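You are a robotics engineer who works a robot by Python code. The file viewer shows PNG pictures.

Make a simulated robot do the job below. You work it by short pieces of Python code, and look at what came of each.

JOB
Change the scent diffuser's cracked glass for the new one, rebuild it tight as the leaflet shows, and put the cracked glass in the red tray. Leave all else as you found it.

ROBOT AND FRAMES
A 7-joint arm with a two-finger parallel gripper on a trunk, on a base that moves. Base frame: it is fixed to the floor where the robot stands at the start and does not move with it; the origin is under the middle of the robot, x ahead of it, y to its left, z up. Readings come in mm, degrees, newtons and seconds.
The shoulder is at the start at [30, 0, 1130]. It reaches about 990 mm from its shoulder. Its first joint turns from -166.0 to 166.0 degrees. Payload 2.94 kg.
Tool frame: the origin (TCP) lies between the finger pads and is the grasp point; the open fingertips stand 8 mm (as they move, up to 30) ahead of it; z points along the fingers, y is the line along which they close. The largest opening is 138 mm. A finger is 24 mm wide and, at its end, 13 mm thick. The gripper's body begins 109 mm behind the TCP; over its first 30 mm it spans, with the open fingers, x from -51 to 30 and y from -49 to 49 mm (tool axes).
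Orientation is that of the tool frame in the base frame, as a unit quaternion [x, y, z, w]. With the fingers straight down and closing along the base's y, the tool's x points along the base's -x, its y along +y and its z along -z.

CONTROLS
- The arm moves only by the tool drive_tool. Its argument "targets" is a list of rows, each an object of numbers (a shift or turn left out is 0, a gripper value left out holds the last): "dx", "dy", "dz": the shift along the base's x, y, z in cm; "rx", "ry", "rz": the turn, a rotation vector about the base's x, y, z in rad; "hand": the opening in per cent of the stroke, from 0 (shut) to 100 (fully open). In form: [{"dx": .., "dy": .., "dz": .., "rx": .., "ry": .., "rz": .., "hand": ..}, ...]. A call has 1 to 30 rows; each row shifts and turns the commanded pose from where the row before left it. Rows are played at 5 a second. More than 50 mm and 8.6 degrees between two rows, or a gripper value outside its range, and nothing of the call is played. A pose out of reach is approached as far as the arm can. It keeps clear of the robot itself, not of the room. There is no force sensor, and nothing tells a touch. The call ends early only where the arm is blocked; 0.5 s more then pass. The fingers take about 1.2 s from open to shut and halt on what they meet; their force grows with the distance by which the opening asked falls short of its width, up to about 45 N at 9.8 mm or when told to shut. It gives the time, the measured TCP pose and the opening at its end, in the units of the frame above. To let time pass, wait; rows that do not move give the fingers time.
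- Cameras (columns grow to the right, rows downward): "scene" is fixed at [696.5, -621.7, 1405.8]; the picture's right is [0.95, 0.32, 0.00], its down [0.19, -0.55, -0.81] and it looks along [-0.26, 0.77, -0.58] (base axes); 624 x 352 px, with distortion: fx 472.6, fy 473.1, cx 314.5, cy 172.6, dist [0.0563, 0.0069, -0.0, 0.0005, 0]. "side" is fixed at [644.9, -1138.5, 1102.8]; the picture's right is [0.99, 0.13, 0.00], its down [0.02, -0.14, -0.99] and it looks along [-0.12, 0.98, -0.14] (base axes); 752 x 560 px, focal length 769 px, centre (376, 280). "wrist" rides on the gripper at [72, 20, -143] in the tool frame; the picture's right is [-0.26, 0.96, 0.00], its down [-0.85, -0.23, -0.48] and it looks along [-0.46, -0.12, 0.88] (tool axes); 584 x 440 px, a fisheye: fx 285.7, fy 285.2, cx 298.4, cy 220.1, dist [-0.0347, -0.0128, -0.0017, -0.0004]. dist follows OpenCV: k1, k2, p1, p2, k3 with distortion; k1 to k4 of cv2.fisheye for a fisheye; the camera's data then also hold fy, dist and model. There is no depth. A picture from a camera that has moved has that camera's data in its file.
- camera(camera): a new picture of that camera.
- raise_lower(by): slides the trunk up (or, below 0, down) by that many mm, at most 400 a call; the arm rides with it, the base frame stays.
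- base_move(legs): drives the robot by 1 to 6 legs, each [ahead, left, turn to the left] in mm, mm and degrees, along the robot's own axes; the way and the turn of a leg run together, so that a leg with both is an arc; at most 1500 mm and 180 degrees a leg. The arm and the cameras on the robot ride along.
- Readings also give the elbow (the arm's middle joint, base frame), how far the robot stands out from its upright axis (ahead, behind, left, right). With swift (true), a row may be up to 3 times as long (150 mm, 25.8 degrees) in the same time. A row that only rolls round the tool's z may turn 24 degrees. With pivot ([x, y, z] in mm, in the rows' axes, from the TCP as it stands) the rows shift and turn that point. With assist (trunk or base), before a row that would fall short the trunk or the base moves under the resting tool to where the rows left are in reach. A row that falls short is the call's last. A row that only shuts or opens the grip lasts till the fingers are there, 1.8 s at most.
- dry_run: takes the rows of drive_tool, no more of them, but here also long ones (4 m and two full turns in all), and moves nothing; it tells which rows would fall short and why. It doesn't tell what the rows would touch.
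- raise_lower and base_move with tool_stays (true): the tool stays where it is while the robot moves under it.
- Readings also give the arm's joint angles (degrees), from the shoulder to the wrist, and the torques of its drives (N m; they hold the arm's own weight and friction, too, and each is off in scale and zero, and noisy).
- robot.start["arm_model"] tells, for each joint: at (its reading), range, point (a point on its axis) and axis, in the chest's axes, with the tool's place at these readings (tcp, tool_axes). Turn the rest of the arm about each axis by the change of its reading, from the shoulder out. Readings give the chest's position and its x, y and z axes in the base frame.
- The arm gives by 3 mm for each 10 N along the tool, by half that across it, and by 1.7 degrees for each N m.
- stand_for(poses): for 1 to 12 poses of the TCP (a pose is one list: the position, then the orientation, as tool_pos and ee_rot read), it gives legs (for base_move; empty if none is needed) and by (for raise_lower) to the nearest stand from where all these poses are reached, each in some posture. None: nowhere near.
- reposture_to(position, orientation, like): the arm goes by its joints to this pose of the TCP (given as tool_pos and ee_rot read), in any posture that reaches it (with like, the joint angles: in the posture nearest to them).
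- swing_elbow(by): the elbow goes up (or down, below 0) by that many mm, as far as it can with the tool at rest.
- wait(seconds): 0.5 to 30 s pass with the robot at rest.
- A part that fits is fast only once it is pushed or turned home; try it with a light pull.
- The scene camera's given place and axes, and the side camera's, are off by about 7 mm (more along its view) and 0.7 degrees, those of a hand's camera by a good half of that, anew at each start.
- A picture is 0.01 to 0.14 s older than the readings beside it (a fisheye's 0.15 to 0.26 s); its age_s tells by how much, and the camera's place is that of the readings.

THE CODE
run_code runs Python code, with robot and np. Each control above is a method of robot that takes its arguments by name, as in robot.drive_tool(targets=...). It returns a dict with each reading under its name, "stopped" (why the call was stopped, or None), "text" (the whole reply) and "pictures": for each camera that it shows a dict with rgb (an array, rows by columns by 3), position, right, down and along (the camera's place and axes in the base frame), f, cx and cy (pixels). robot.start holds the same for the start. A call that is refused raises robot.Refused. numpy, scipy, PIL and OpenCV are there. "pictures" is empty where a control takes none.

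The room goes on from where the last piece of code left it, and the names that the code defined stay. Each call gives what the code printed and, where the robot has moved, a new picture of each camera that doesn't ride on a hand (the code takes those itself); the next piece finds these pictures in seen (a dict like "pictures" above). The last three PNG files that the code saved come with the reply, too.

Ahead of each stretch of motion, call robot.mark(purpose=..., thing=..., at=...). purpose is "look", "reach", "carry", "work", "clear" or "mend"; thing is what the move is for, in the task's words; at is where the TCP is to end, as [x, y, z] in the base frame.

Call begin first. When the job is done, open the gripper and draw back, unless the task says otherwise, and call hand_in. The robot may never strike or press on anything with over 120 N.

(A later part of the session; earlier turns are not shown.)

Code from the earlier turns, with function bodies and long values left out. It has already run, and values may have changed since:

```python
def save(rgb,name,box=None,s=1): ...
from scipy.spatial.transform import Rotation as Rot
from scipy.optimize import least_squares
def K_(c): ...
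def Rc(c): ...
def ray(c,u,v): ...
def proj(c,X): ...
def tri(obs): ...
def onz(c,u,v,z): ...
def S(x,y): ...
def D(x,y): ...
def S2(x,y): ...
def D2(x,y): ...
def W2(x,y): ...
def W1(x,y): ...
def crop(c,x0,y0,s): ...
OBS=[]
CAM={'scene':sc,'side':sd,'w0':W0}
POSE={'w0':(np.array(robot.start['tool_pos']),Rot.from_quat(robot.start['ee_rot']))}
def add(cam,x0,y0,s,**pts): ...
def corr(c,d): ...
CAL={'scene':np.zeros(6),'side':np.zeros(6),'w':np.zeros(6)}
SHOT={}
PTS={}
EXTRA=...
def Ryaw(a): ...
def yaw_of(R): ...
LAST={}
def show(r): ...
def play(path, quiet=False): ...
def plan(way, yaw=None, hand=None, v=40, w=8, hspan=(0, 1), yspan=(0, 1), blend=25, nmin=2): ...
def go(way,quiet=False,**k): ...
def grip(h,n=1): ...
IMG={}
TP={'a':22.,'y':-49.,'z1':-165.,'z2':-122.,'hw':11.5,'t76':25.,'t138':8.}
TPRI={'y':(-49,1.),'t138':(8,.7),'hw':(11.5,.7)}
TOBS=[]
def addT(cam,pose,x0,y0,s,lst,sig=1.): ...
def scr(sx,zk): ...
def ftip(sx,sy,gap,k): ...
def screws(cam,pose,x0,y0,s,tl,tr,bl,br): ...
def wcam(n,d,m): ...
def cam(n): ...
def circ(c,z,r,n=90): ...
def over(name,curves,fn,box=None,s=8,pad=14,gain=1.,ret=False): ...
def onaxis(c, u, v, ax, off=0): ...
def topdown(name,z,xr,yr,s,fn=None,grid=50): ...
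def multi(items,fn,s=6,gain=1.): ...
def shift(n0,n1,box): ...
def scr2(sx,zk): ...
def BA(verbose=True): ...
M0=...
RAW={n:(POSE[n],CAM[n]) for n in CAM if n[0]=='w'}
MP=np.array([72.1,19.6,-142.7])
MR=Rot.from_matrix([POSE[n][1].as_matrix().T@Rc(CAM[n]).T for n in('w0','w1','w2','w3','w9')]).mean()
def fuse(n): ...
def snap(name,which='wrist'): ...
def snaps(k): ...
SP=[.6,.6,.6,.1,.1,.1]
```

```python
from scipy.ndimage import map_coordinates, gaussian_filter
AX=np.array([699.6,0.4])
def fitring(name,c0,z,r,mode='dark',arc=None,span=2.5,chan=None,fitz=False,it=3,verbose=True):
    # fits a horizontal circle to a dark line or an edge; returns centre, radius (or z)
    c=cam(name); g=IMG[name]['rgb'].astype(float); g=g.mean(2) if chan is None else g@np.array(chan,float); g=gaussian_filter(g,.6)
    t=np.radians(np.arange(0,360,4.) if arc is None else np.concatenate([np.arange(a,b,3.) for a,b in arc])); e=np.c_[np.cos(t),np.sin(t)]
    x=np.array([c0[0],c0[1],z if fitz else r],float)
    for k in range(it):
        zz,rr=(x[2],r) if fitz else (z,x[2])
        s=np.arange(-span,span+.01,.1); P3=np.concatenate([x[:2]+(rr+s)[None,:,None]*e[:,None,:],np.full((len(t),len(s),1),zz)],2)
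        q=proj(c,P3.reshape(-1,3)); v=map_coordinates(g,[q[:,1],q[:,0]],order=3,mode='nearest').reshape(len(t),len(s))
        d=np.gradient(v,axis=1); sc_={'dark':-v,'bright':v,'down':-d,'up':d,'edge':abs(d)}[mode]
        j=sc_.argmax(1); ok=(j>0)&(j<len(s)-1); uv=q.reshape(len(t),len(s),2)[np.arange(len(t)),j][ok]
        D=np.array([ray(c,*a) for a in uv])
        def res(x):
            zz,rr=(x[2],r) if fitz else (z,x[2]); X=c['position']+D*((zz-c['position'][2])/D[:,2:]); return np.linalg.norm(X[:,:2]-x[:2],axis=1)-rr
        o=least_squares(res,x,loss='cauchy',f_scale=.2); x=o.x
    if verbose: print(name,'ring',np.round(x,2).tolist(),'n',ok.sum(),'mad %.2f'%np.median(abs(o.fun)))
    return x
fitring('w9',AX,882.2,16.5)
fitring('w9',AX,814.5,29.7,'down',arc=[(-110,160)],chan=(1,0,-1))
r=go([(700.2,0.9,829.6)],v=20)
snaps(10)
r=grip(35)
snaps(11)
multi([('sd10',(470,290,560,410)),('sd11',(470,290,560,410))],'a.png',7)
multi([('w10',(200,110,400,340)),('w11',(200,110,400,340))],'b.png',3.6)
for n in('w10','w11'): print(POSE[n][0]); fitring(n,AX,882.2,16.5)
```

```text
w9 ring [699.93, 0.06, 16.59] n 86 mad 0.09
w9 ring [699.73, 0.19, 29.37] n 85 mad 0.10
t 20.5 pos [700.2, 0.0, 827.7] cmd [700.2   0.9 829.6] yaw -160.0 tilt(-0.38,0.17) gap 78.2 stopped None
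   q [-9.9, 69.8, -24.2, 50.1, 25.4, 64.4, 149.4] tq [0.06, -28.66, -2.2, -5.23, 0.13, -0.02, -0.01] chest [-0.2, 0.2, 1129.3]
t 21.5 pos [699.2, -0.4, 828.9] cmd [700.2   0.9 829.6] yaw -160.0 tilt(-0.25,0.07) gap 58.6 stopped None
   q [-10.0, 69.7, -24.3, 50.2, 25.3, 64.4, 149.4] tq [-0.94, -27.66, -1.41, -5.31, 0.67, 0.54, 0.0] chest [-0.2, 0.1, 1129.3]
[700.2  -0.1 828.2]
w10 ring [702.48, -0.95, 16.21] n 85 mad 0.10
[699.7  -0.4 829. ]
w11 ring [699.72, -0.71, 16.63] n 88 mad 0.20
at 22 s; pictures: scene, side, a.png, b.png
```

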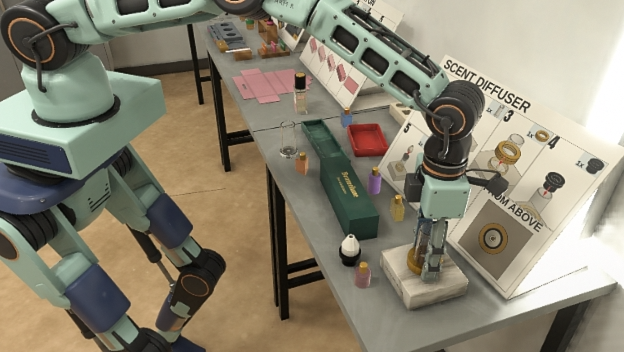

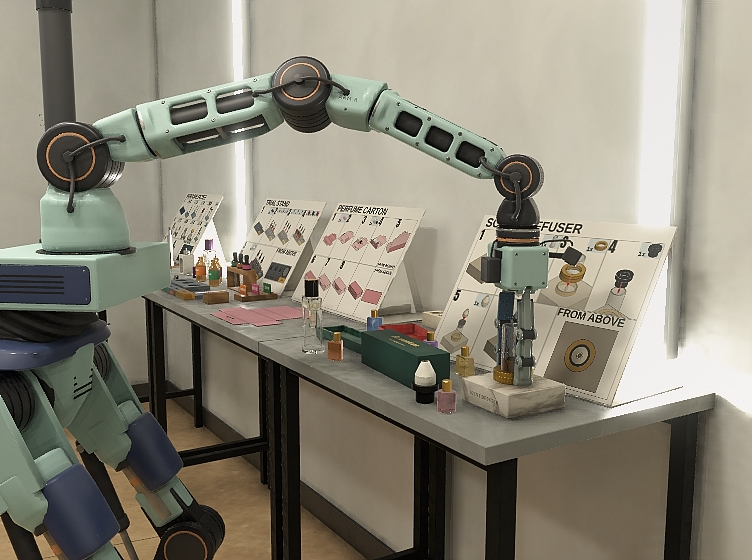

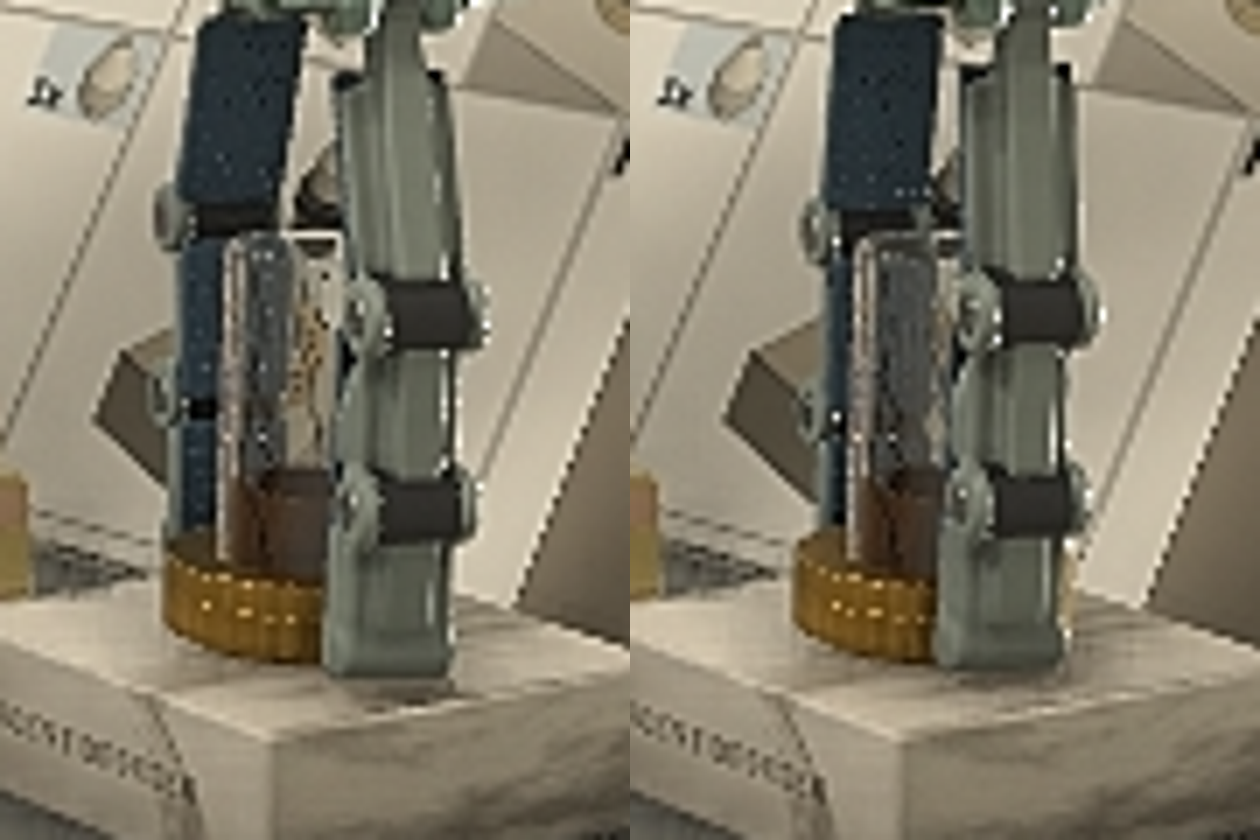

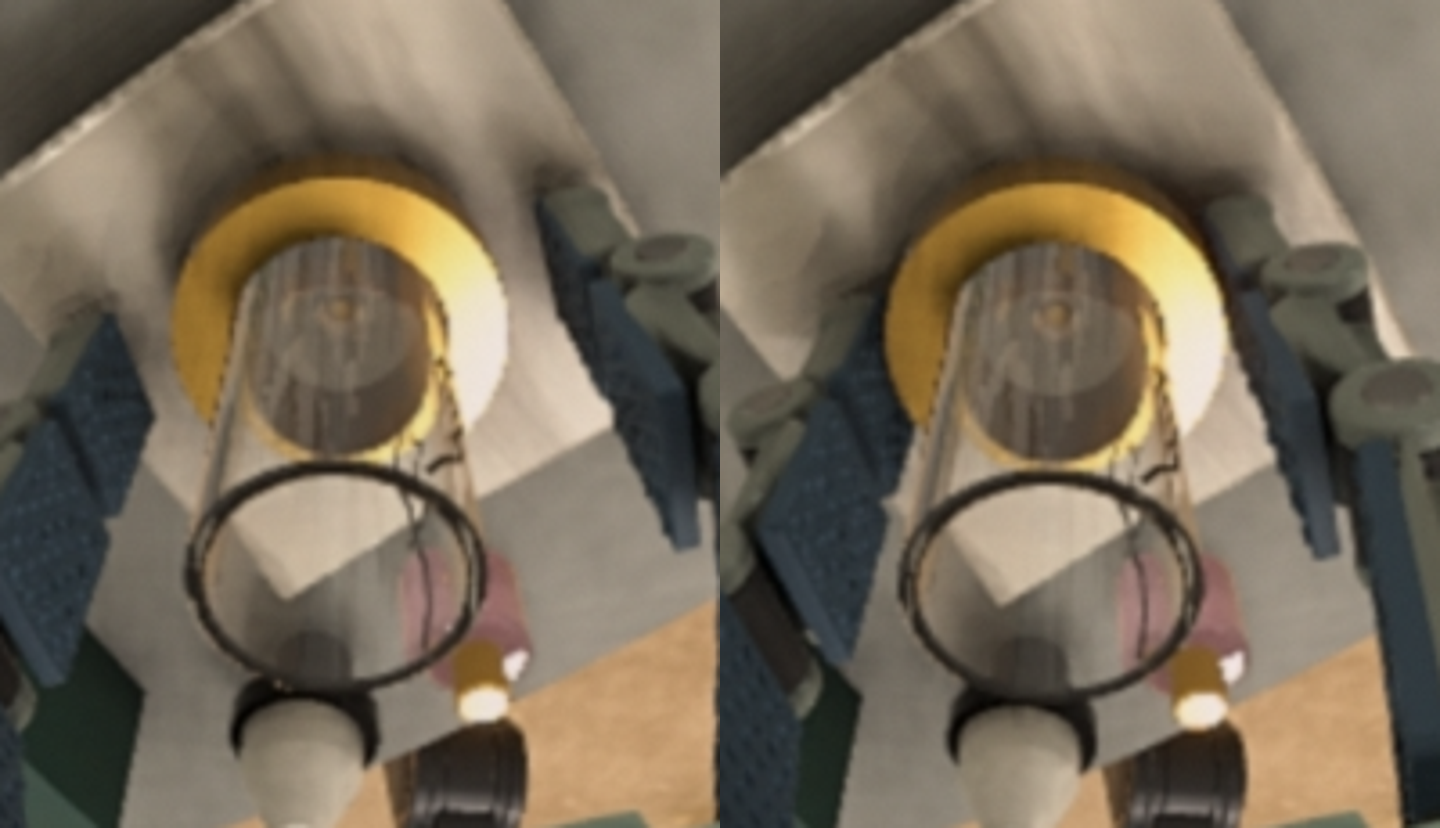

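```python
robot.mark(purpose='work',thing='unscrew the gold collar',at=[699.6,0.2,834])
r=go([(700.2,0.1,830.0)],yaw=-130,w=6)
snaps(12)
print(shift('sd0','sd12',(466,388,570,422)),shift('sc0','sc12',(380,280,470,312)))
multi([('sd11',(455,330,575,425)),('sd12',(455,330,575,425))],'a.png',6)
multi([('w11',(200,110,400,340)),('w12',(200,110,400,340))],'b.png',3.6)
```

```text
t 23.3 pos [699.0, -0.2, 829.0] cmd [700.2   0.1 830. ] yaw -129.7 tilt(-0.21,-0.10) gap 58.6 stopped None
   q [-8.0, 68.9, -19.2, 50.3, 19.9, 63.5, 121.5] tq [0.02, -28.37, -1.53, -5.32, -0.03, 0.08, -0.03] chest [-0.3, 0.2, 1129.3]
[-0.02, 0.05, 0.98] [-0.24, 0.55, 0.94]
at 23 s; pictures: scene, side, a.png, b.png
```

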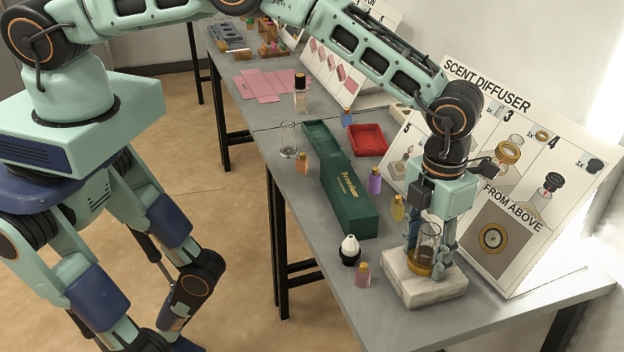

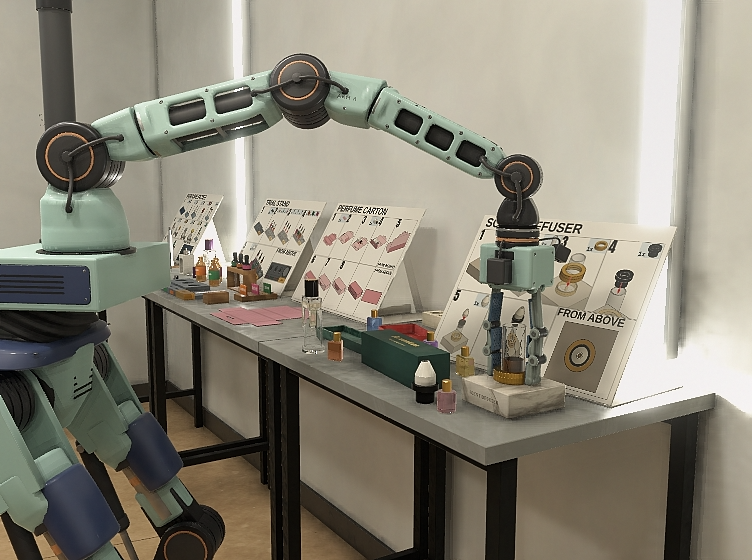

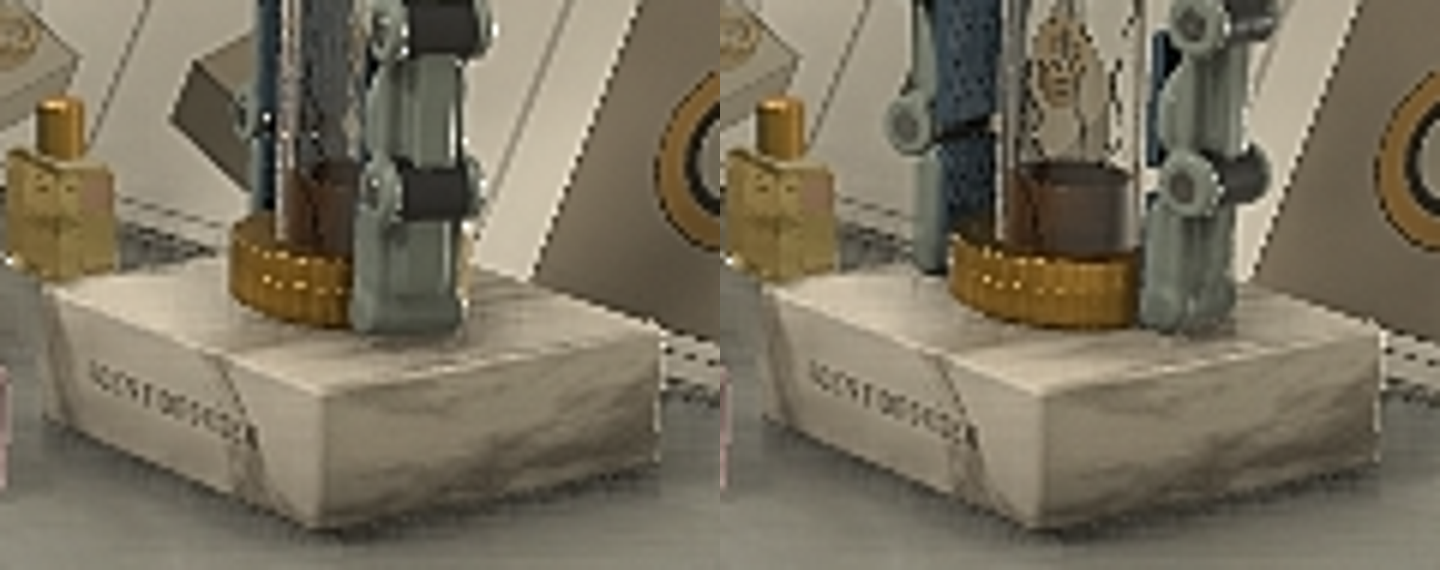

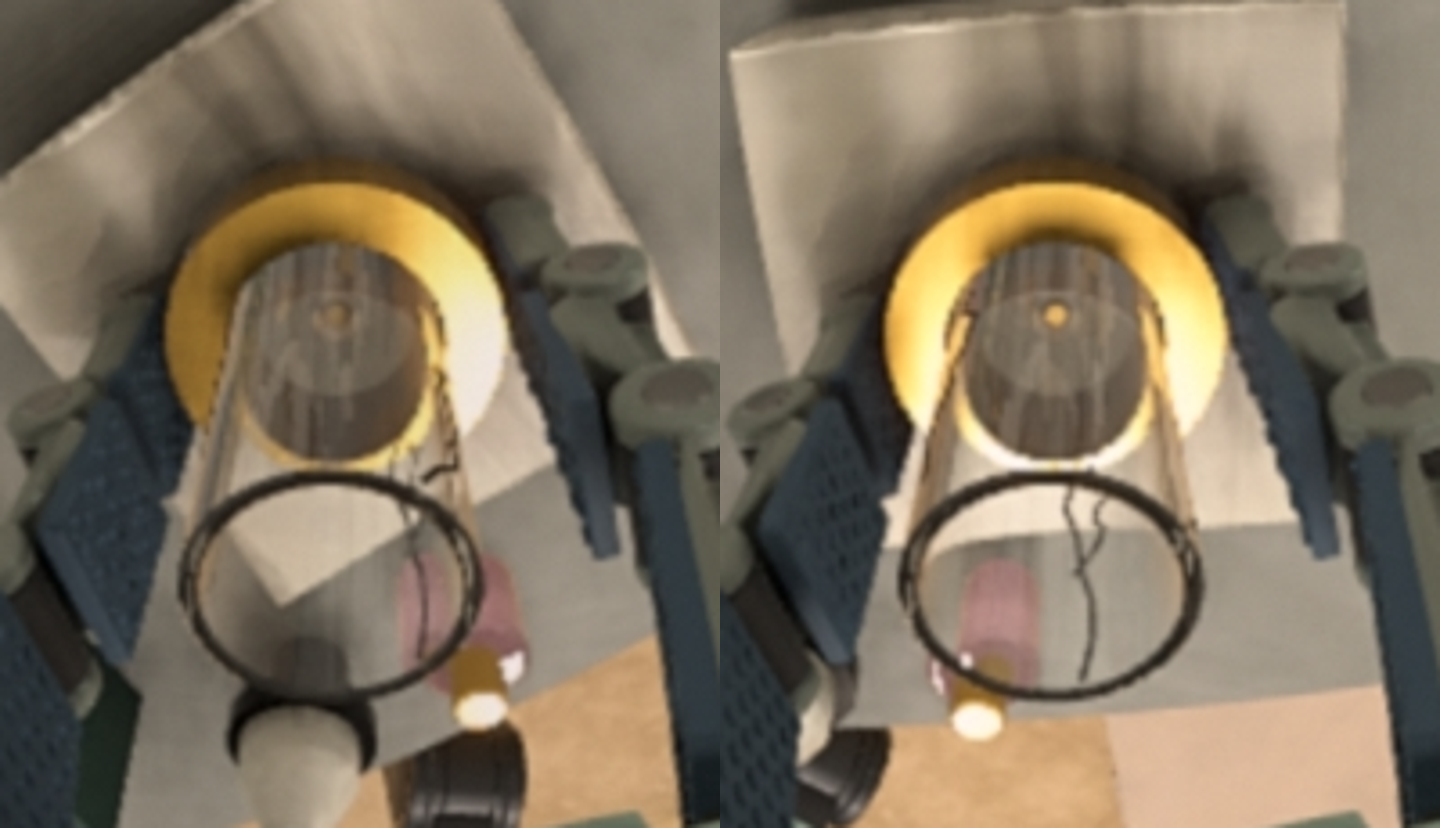

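```python
r=go([(700.2,0.3,832.2)],yaw=-10,w=8.3)
snaps(13)
print(shift('sd0','sd13',(466,392,570,422)))
multi([('sd12',(455,330,575,425)),('sd13',(455,330,575,425))],'a.png',6)
multi([('w12',(200,110,400,340)),('w13',(200,110,400,340))],'b.png',3.6)
def rim_tool(n,c0=None,z=882.2,r=16.5):
    x=fitring(n,AX if c0 is None else c0,z,r,fitz=True,verbose=False); p,R=POSE[n]; d=SHOT.get(n,np.zeros(6))
    t=R.inv().apply(x-p-d[:3]); print(n,'rim world',x,'tool',np.round(t,2).tolist()); return t
for n in('w10','w11','w12','w13'): rim_tool(n)
```

```text
t 27.3 pos [699.8, 0.0, 830.0] cmd [700.2   0.3 832.2] yaw -9.9 tilt(0.11,-0.01) gap 58.6 stopped None
   q [1.0, 67.2, 2.3, 51.3, -2.4, 61.5, 10.9] tq [0.3, -30.77, 0.49, -7.3, -0.22, -1.03, -0.02] chest [-0.3, 0.2, 1129.3]
[-0.04, -0.03, 0.98]
w10 rim world [701.2  -1.  880.6] tool [0.4, 0.95, -52.38]
w11 rim world [700.4  -0.7 883. ] tool [0.33, 0.37, -54.0]
w12 rim world [701.    0.3 882.9] tool [0.21, 0.19, -53.68]
w13 rim world [698.4   1.  884.3] tool [0.81, 0.45, -53.56]
at 27 s; pictures: scene, side, a.png, b.png
```

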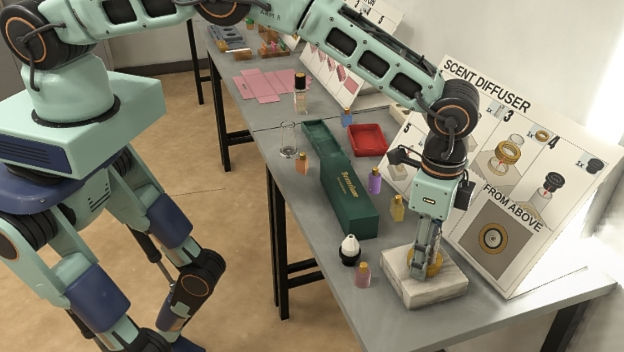

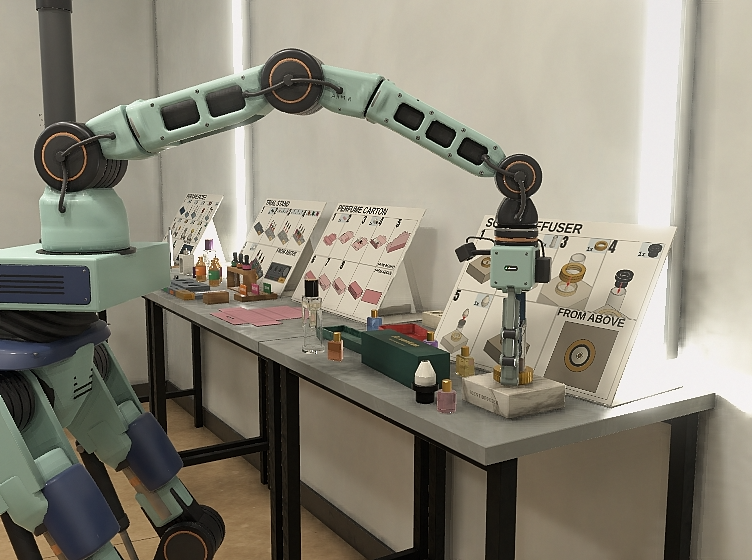

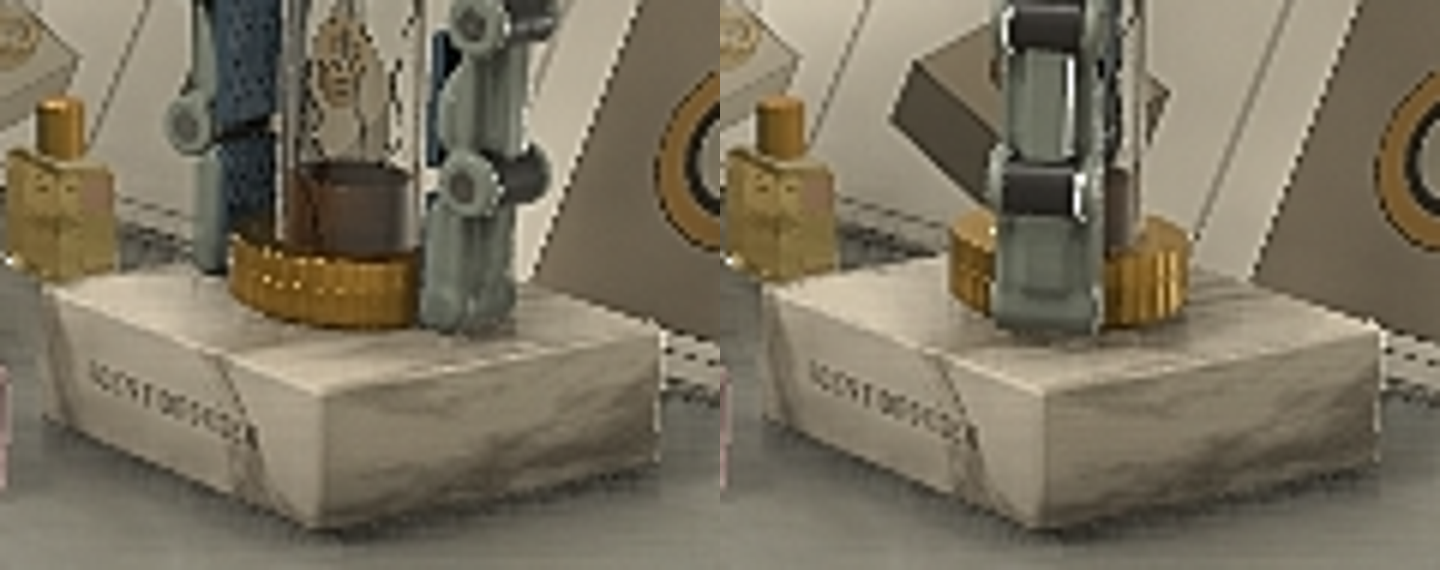

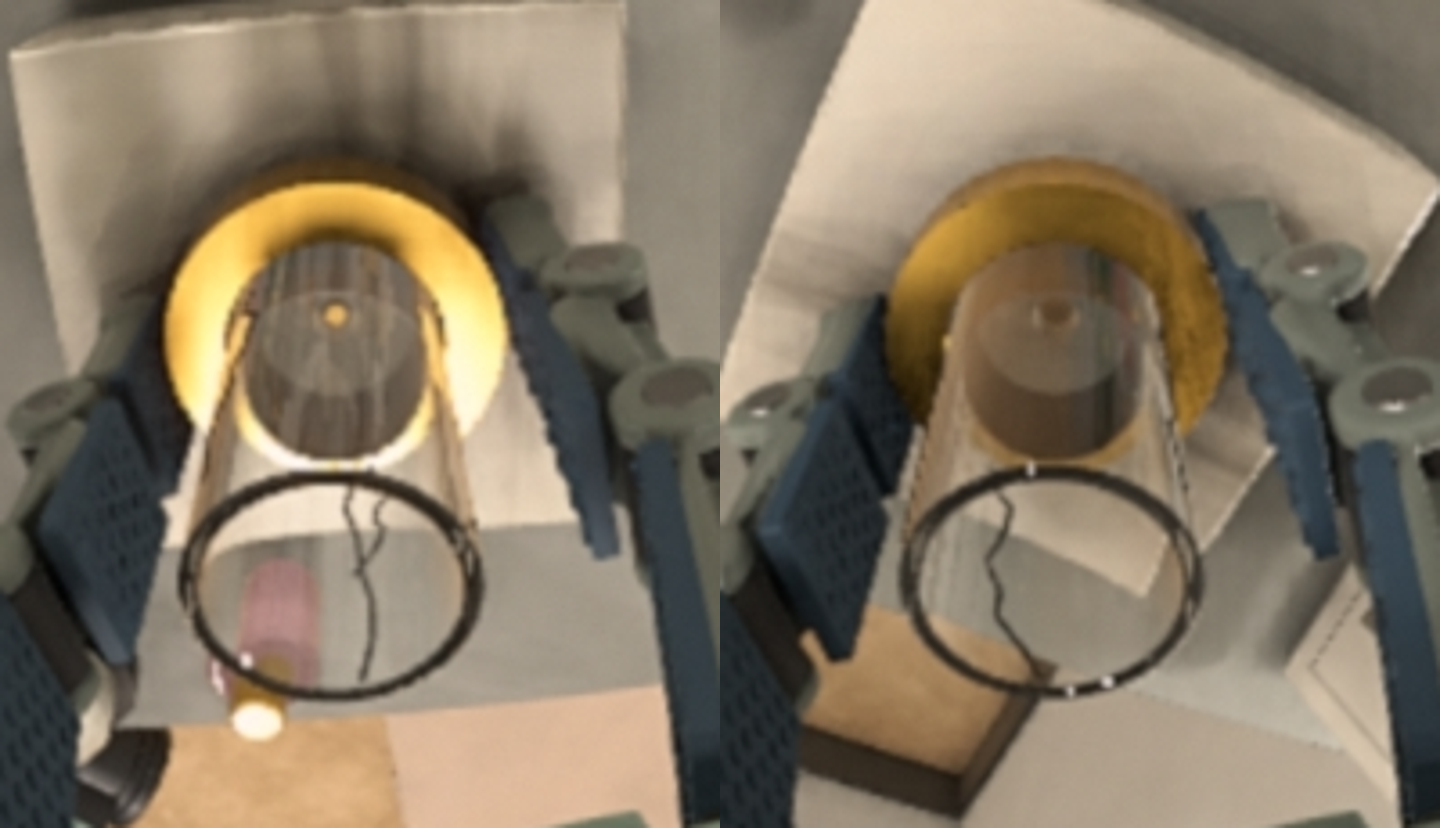

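```python
r=go([(700.2,0.3,832.8)],yaw=75,w=8.3)
snaps(14)
print(shift('sd0','sd14',(466,392,570,422)))
multi([('sd12',(455,330,575,425)),('sd14',(455,330,575,425))],'a.png',6)
multi([('w13',(200,110,400,340)),('w14',(200,110,400,340))],'b.png',3.6)
rim_tool('w14')
```

```text
t 30.4 pos [700.0, -0.5, 830.0] cmd [700.2   0.3 832.8] yaw 75.0 tilt(-0.09,-0.07) gap 58.6 stopped None
   q [7.3, 68.2, 17.3, 51.0, -18.1, 62.9, -67.2] tq [0.21, -32.21, 2.21, -6.37, -0.24, -0.25, -0.03] chest [0.1, 0.2, 1129.2]
[-0.04, -0.06, 0.99]
w14 rim world [699.7  -1.1 882.9] tool [0.8, 0.46, -52.79]
at 30 s; pictures: scene, side, a.png, b.png
```

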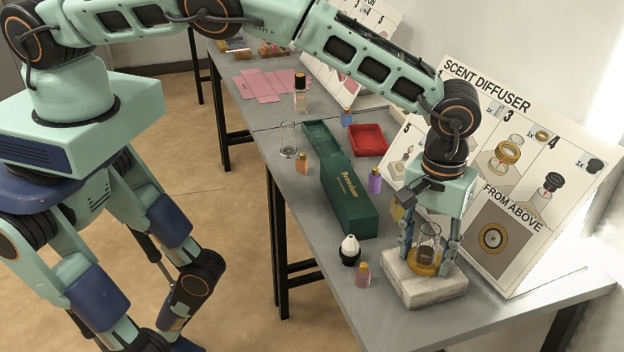

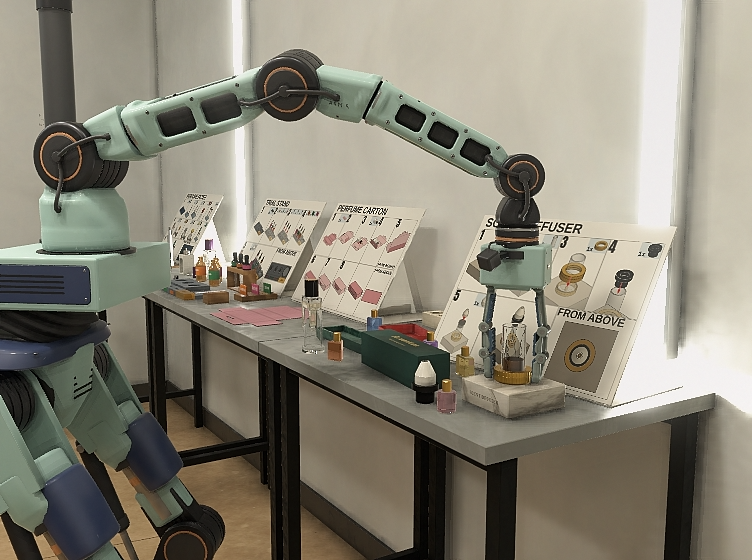

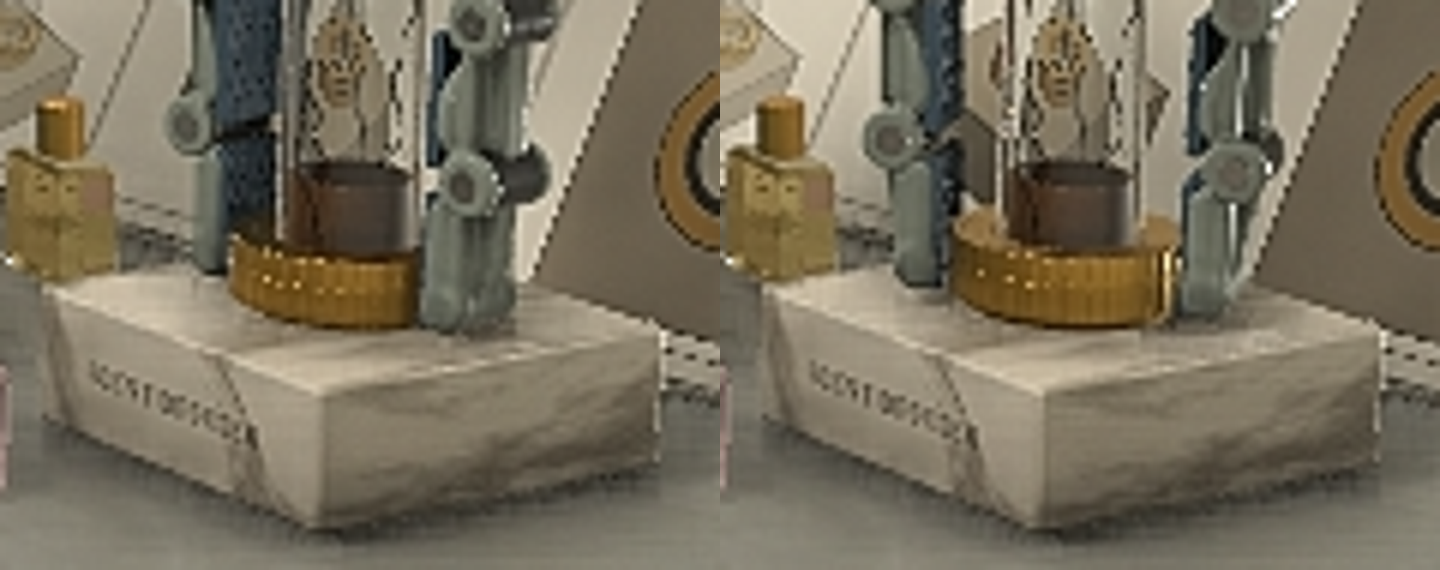

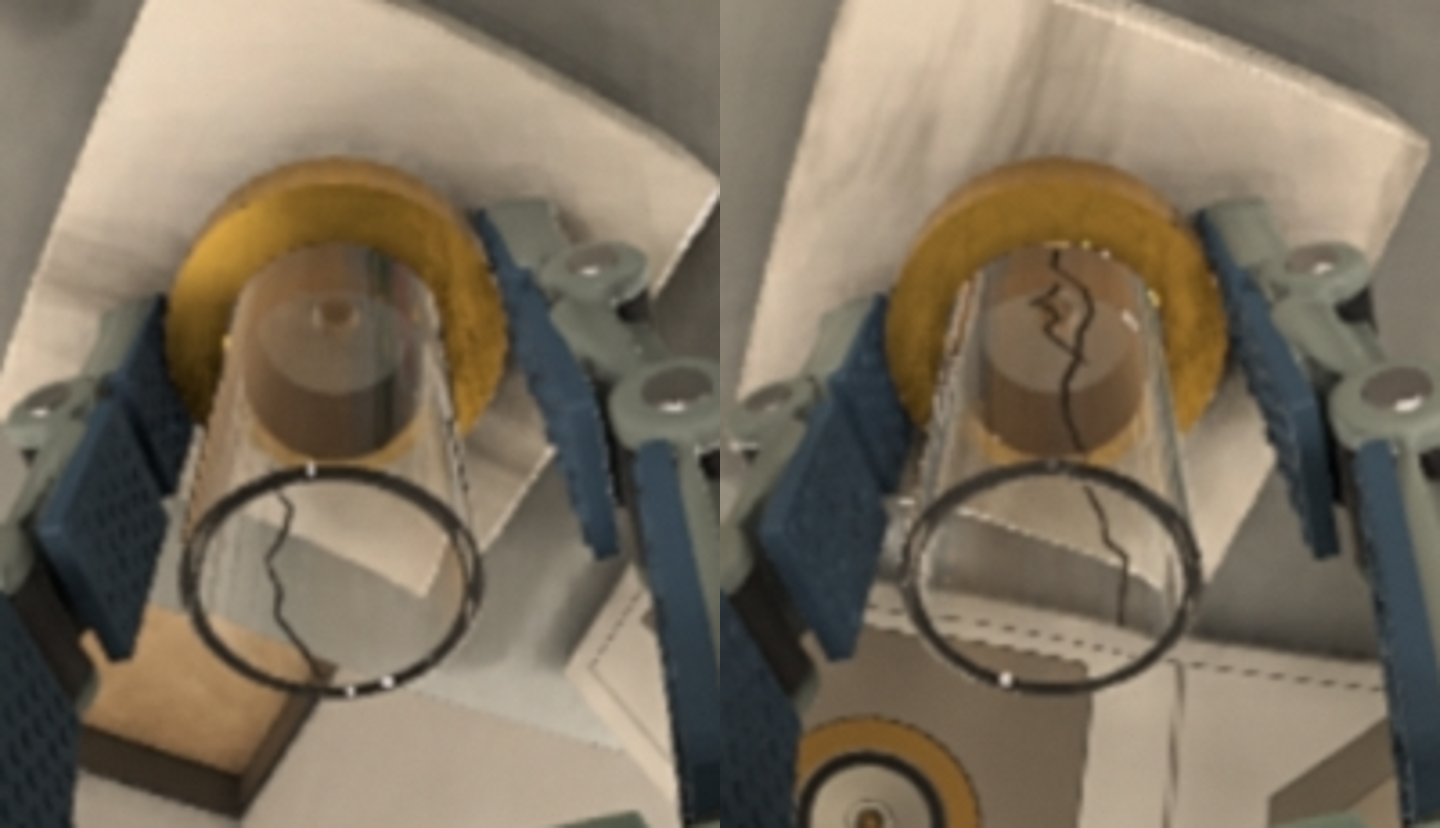

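```python
def prof(n,u0,u1,v0,v1,chan=(1,0,-1)):
    g=IMG[n]['rgb'].astype(float)@np.array(chan,float); return g[v0:v1,u0:u1].mean(1)
for n in('sd0','sd9','sd11','sd12','sd14'):
    print(n,prof(n,505,512,369,389).round(0))
for n in('sd0','sd9','sd11','sd12','sd14'):
    print(n,prof(n,505,512,369,389,(0,0,1)).round(0))
for n in('w11','w12','w13','w14'):
    x=fitring(n,AX,814.5,29.4,'down',arc=None,chan=(1,0,-1),fitz=True,verbose=False);p,R=POSE[n];print(n,x,R.inv().apply(x-p))
multi([(n,(488,355,540,395)) for n in('sd9','sd14')],'a.png',14)
multi([(n,(398,235,452,285)) for n in('sc9','sc14')],'b.png',13)
```

```text
sd0 [31. 33. 42. 58. 75. 86. 89. 89. 89. 87. 83. 82. 81. 76. 65. 46. 36. 33.
 35. 36.]
sd9 [30. 32. 42. 59. 77. 88. 90. 91. 91. 89. 85. 83. 82. 78. 66. 46. 36. 33.
 34. 36.]
sd11 [26. 27. 34. 50. 67. 75. 76. 76. 77. 76. 72. 71. 70. 65. 56. 43. 34. 32.
 33. 35.]
sd12 [29. 30. 38. 53. 77. 89. 90. 89. 89. 87. 85. 84. 83. 78. 66. 47. 37. 34.
 35. 36.]
sd14 [30. 38. 53. 71. 85. 90. 90. 90. 89. 86. 82. 81. 81. 75. 60. 41. 36. 34.
 35. 37.]
sd0 [ 26.  20.  31.  37.  50.  40.  34.  30.  37.  40.  24.  29.  33.  30.
  34.  26.  88. 100. 126. 134.]
sd9 [ 27.  21.  32.  38.  53.  40.  35.  30.  39.  42.  24.  29.  33.  30.
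  35.  27.  92. 105. 132. 139.]
sd11 [ 26.  24.  25.  12.  54.  31.  28.  23.  36.  38.  18.  25.  27.  25.
  25.  25.  82.  94. 121. 126.]
sd12 [ 28.  26.  25.   4.  61.  37.  34.  32.  28.  39.  25.  30.  35.  33.
  33.  27.  91. 102. 129. 137.]
sd14 [ 26.  16.  47.  35.  47.  34.  32.  28.  49.  24.  28.  29.  33.  38.
  18.  30.  99. 104. 130. 138.]
w11 [700.6  -0.9 819.5] [0.7 0.8 9.4]
w12 [700.9   0.2 817.6] [ 0.2  0.2 11.6]
w13 [699.3   0.4 817.2] [-0.1  0.1 13.5]
w14 [700.1  -0.7 816.7] [ 0.2  0.1 13.4]
at 30 s; pictures: a.png, b.png
```

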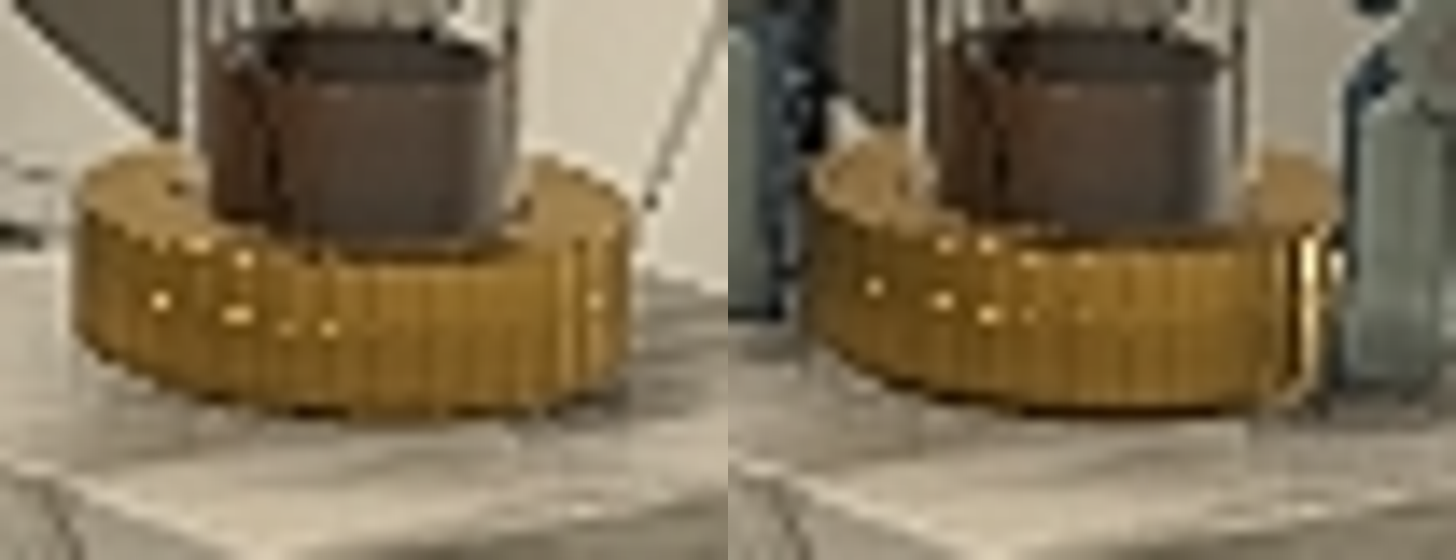

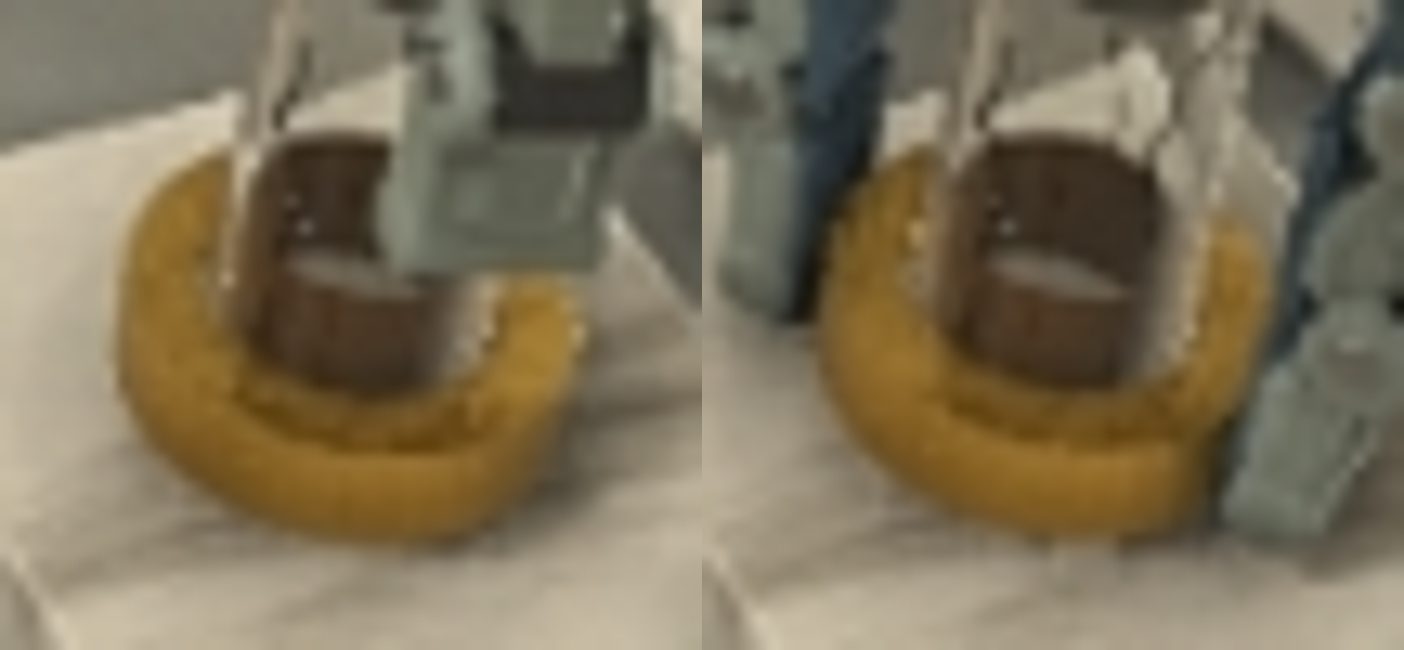

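```python
r=go([(700.2,0.3,833.2)],yaw=165,w=8.3)
snaps(15)
print(shift('sd0','sd15',(466,392,570,422)))
multi([(n,(488,355,540,395)) for n in('sd9','sd15')],'a.png',14)
multi([('w14',(200,110,400,340)),('w15',(200,110,400,340))],'b.png',3.6)
rim_tool('w15');print(r['text'])
```

```text
t 33.6 pos [701.1, 0.6, 830.7] cmd [700.2   0.3 833.2] yaw 165.2 tilt(0.23,-0.03) gap 58.6 stopped None
   q [12.9, 70.7, 31.7, 50.9, -33.1, 65.5, -151.3] tq [0.28, -29.85, 3.77, -5.82, -0.18, -0.12, -0.03] chest [-0.1, 0.2, 1129.3]
[-0.05, -0.02, 0.98]
w15 rim world [700.9  -0.5 883.3] tool [0.58, 0.39, -52.54]
t: 33.6
tool_pos: [701.1, 0.6, 830.7]
ee_rot: [0.992, -0.129, 0.002, 0.0]
finger_gap: 58.6
joint angles: [12.9, 70.7, 31.7, 50.9, -33.1, 65.5, -151.3]
joint torques: [0.28, -29.85, 3.77, -5.82, -0.18, -0.12, -0.03]
elbow: [375.3, -60.8, 1222.1]
joints allow a turn about the tool's z of: [350.0, -20.0]
trunk travel left (down, up): [-350.0, 104.0]
robot x, y, heading: [3.2, -3.6, 0.2]
stands out: [790.0, 283.0, 283.0, 283.0]
chest position: [-0.1, 0.2, 1129.3]
chest axes: [[1.0, 0.0, -0.0003], [0.0, 1.0, 0.0], [0.0003, 0.0, 1.0]]
at 34 s; pictures: scene, side, a.png, b.png
```

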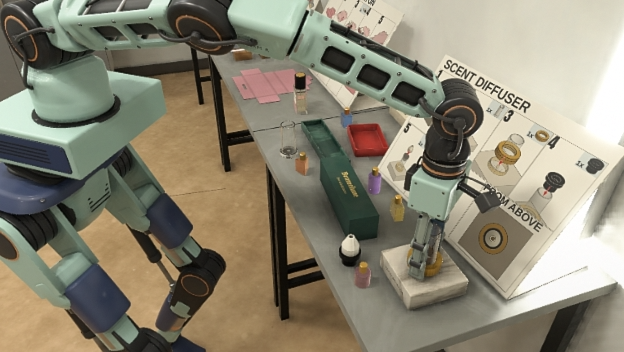

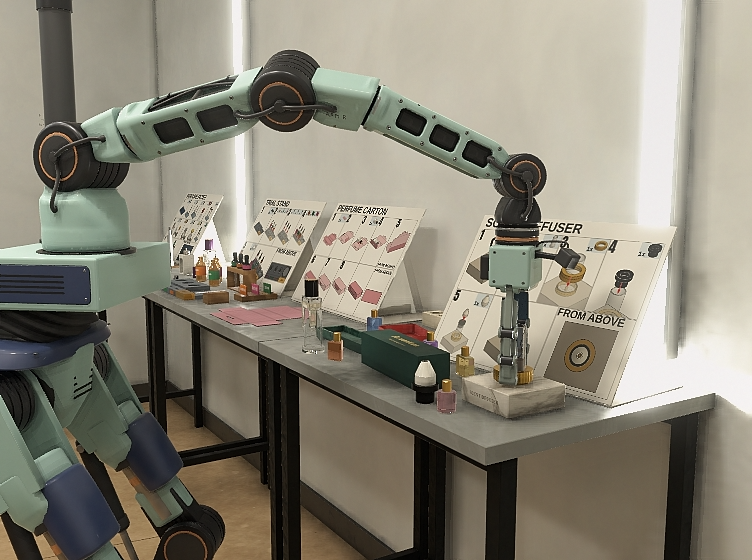

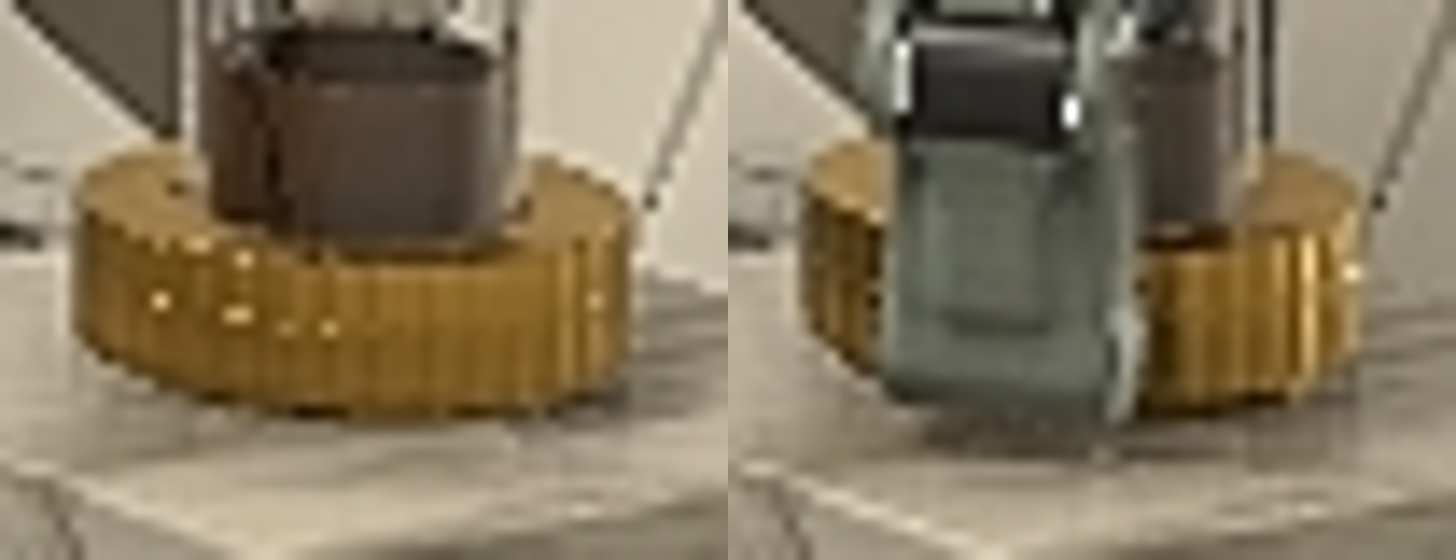

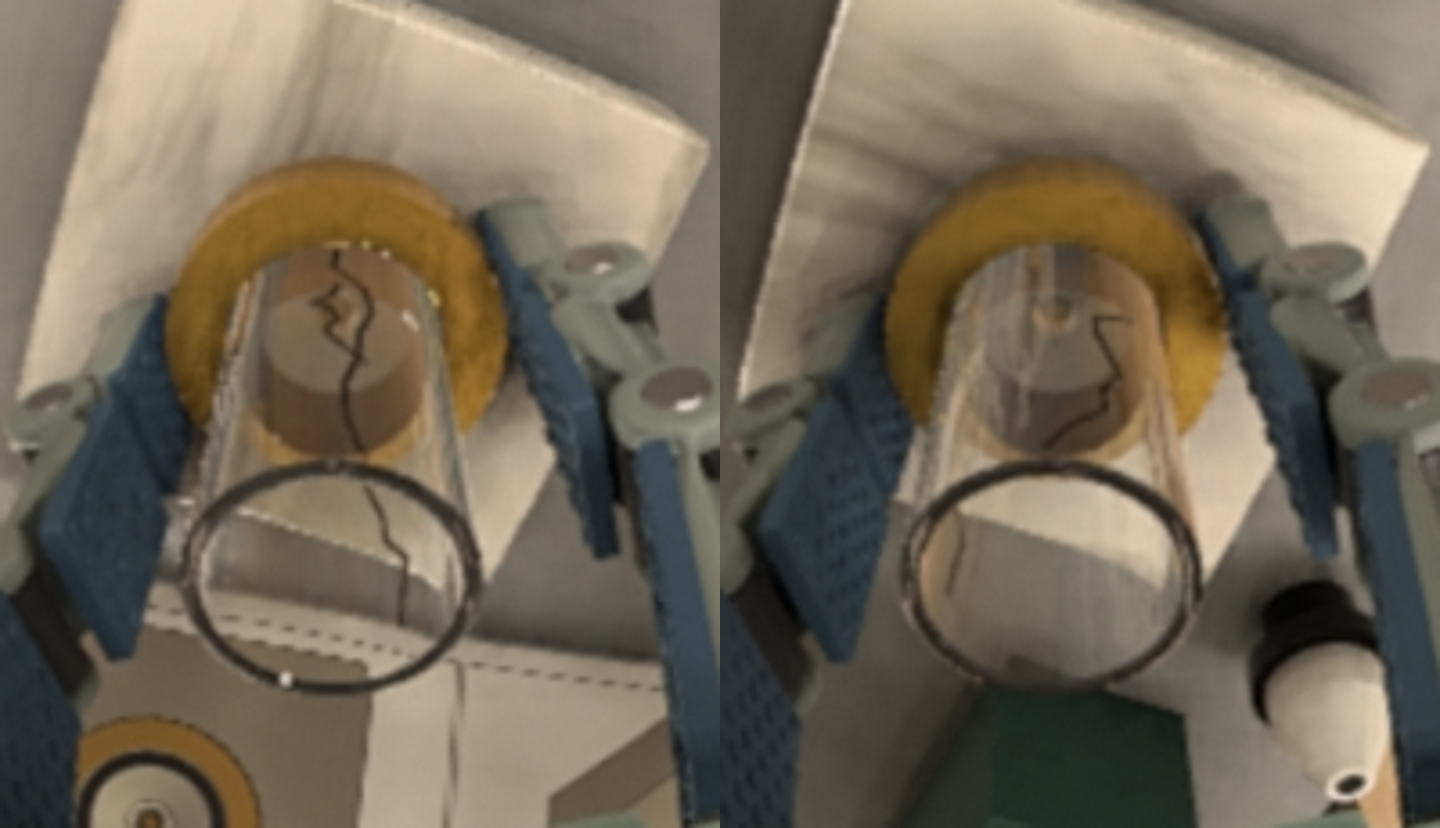

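```python
r=go([(700.2,0.3,835.2)],v=1.5)
snaps(16)
print(shift('sd0','sd16',(466,392,570,422)),shift('sd15','sd16',(492,245,540,290)))
multi([(n,(488,355,540,395)) for n in('sd15','sd16')],'a.png',14)
rim_tool('w16')
```

```text
t 34.1 pos [701.1, 0.6, 830.7] cmd [700.2   0.3 835.2] yaw 165.2 tilt(0.23,-0.03) gap 58.6 stopped None
   q [12.9, 70.6, 31.7, 51.0, -33.1, 65.4, -151.2] tq [0.19, -33.46, 4.18, -6.13, 0.13, -0.13, 0.03] chest [0.2, 0.2, 1129.2]
[-0.06, -0.03, 0.98] [0.19, -0.01, 0.96]
w16 rim world [701.   -0.6 883.3] tool [0.61, 0.47, -52.58]
at 34 s; pictures: scene, side, a.png
```

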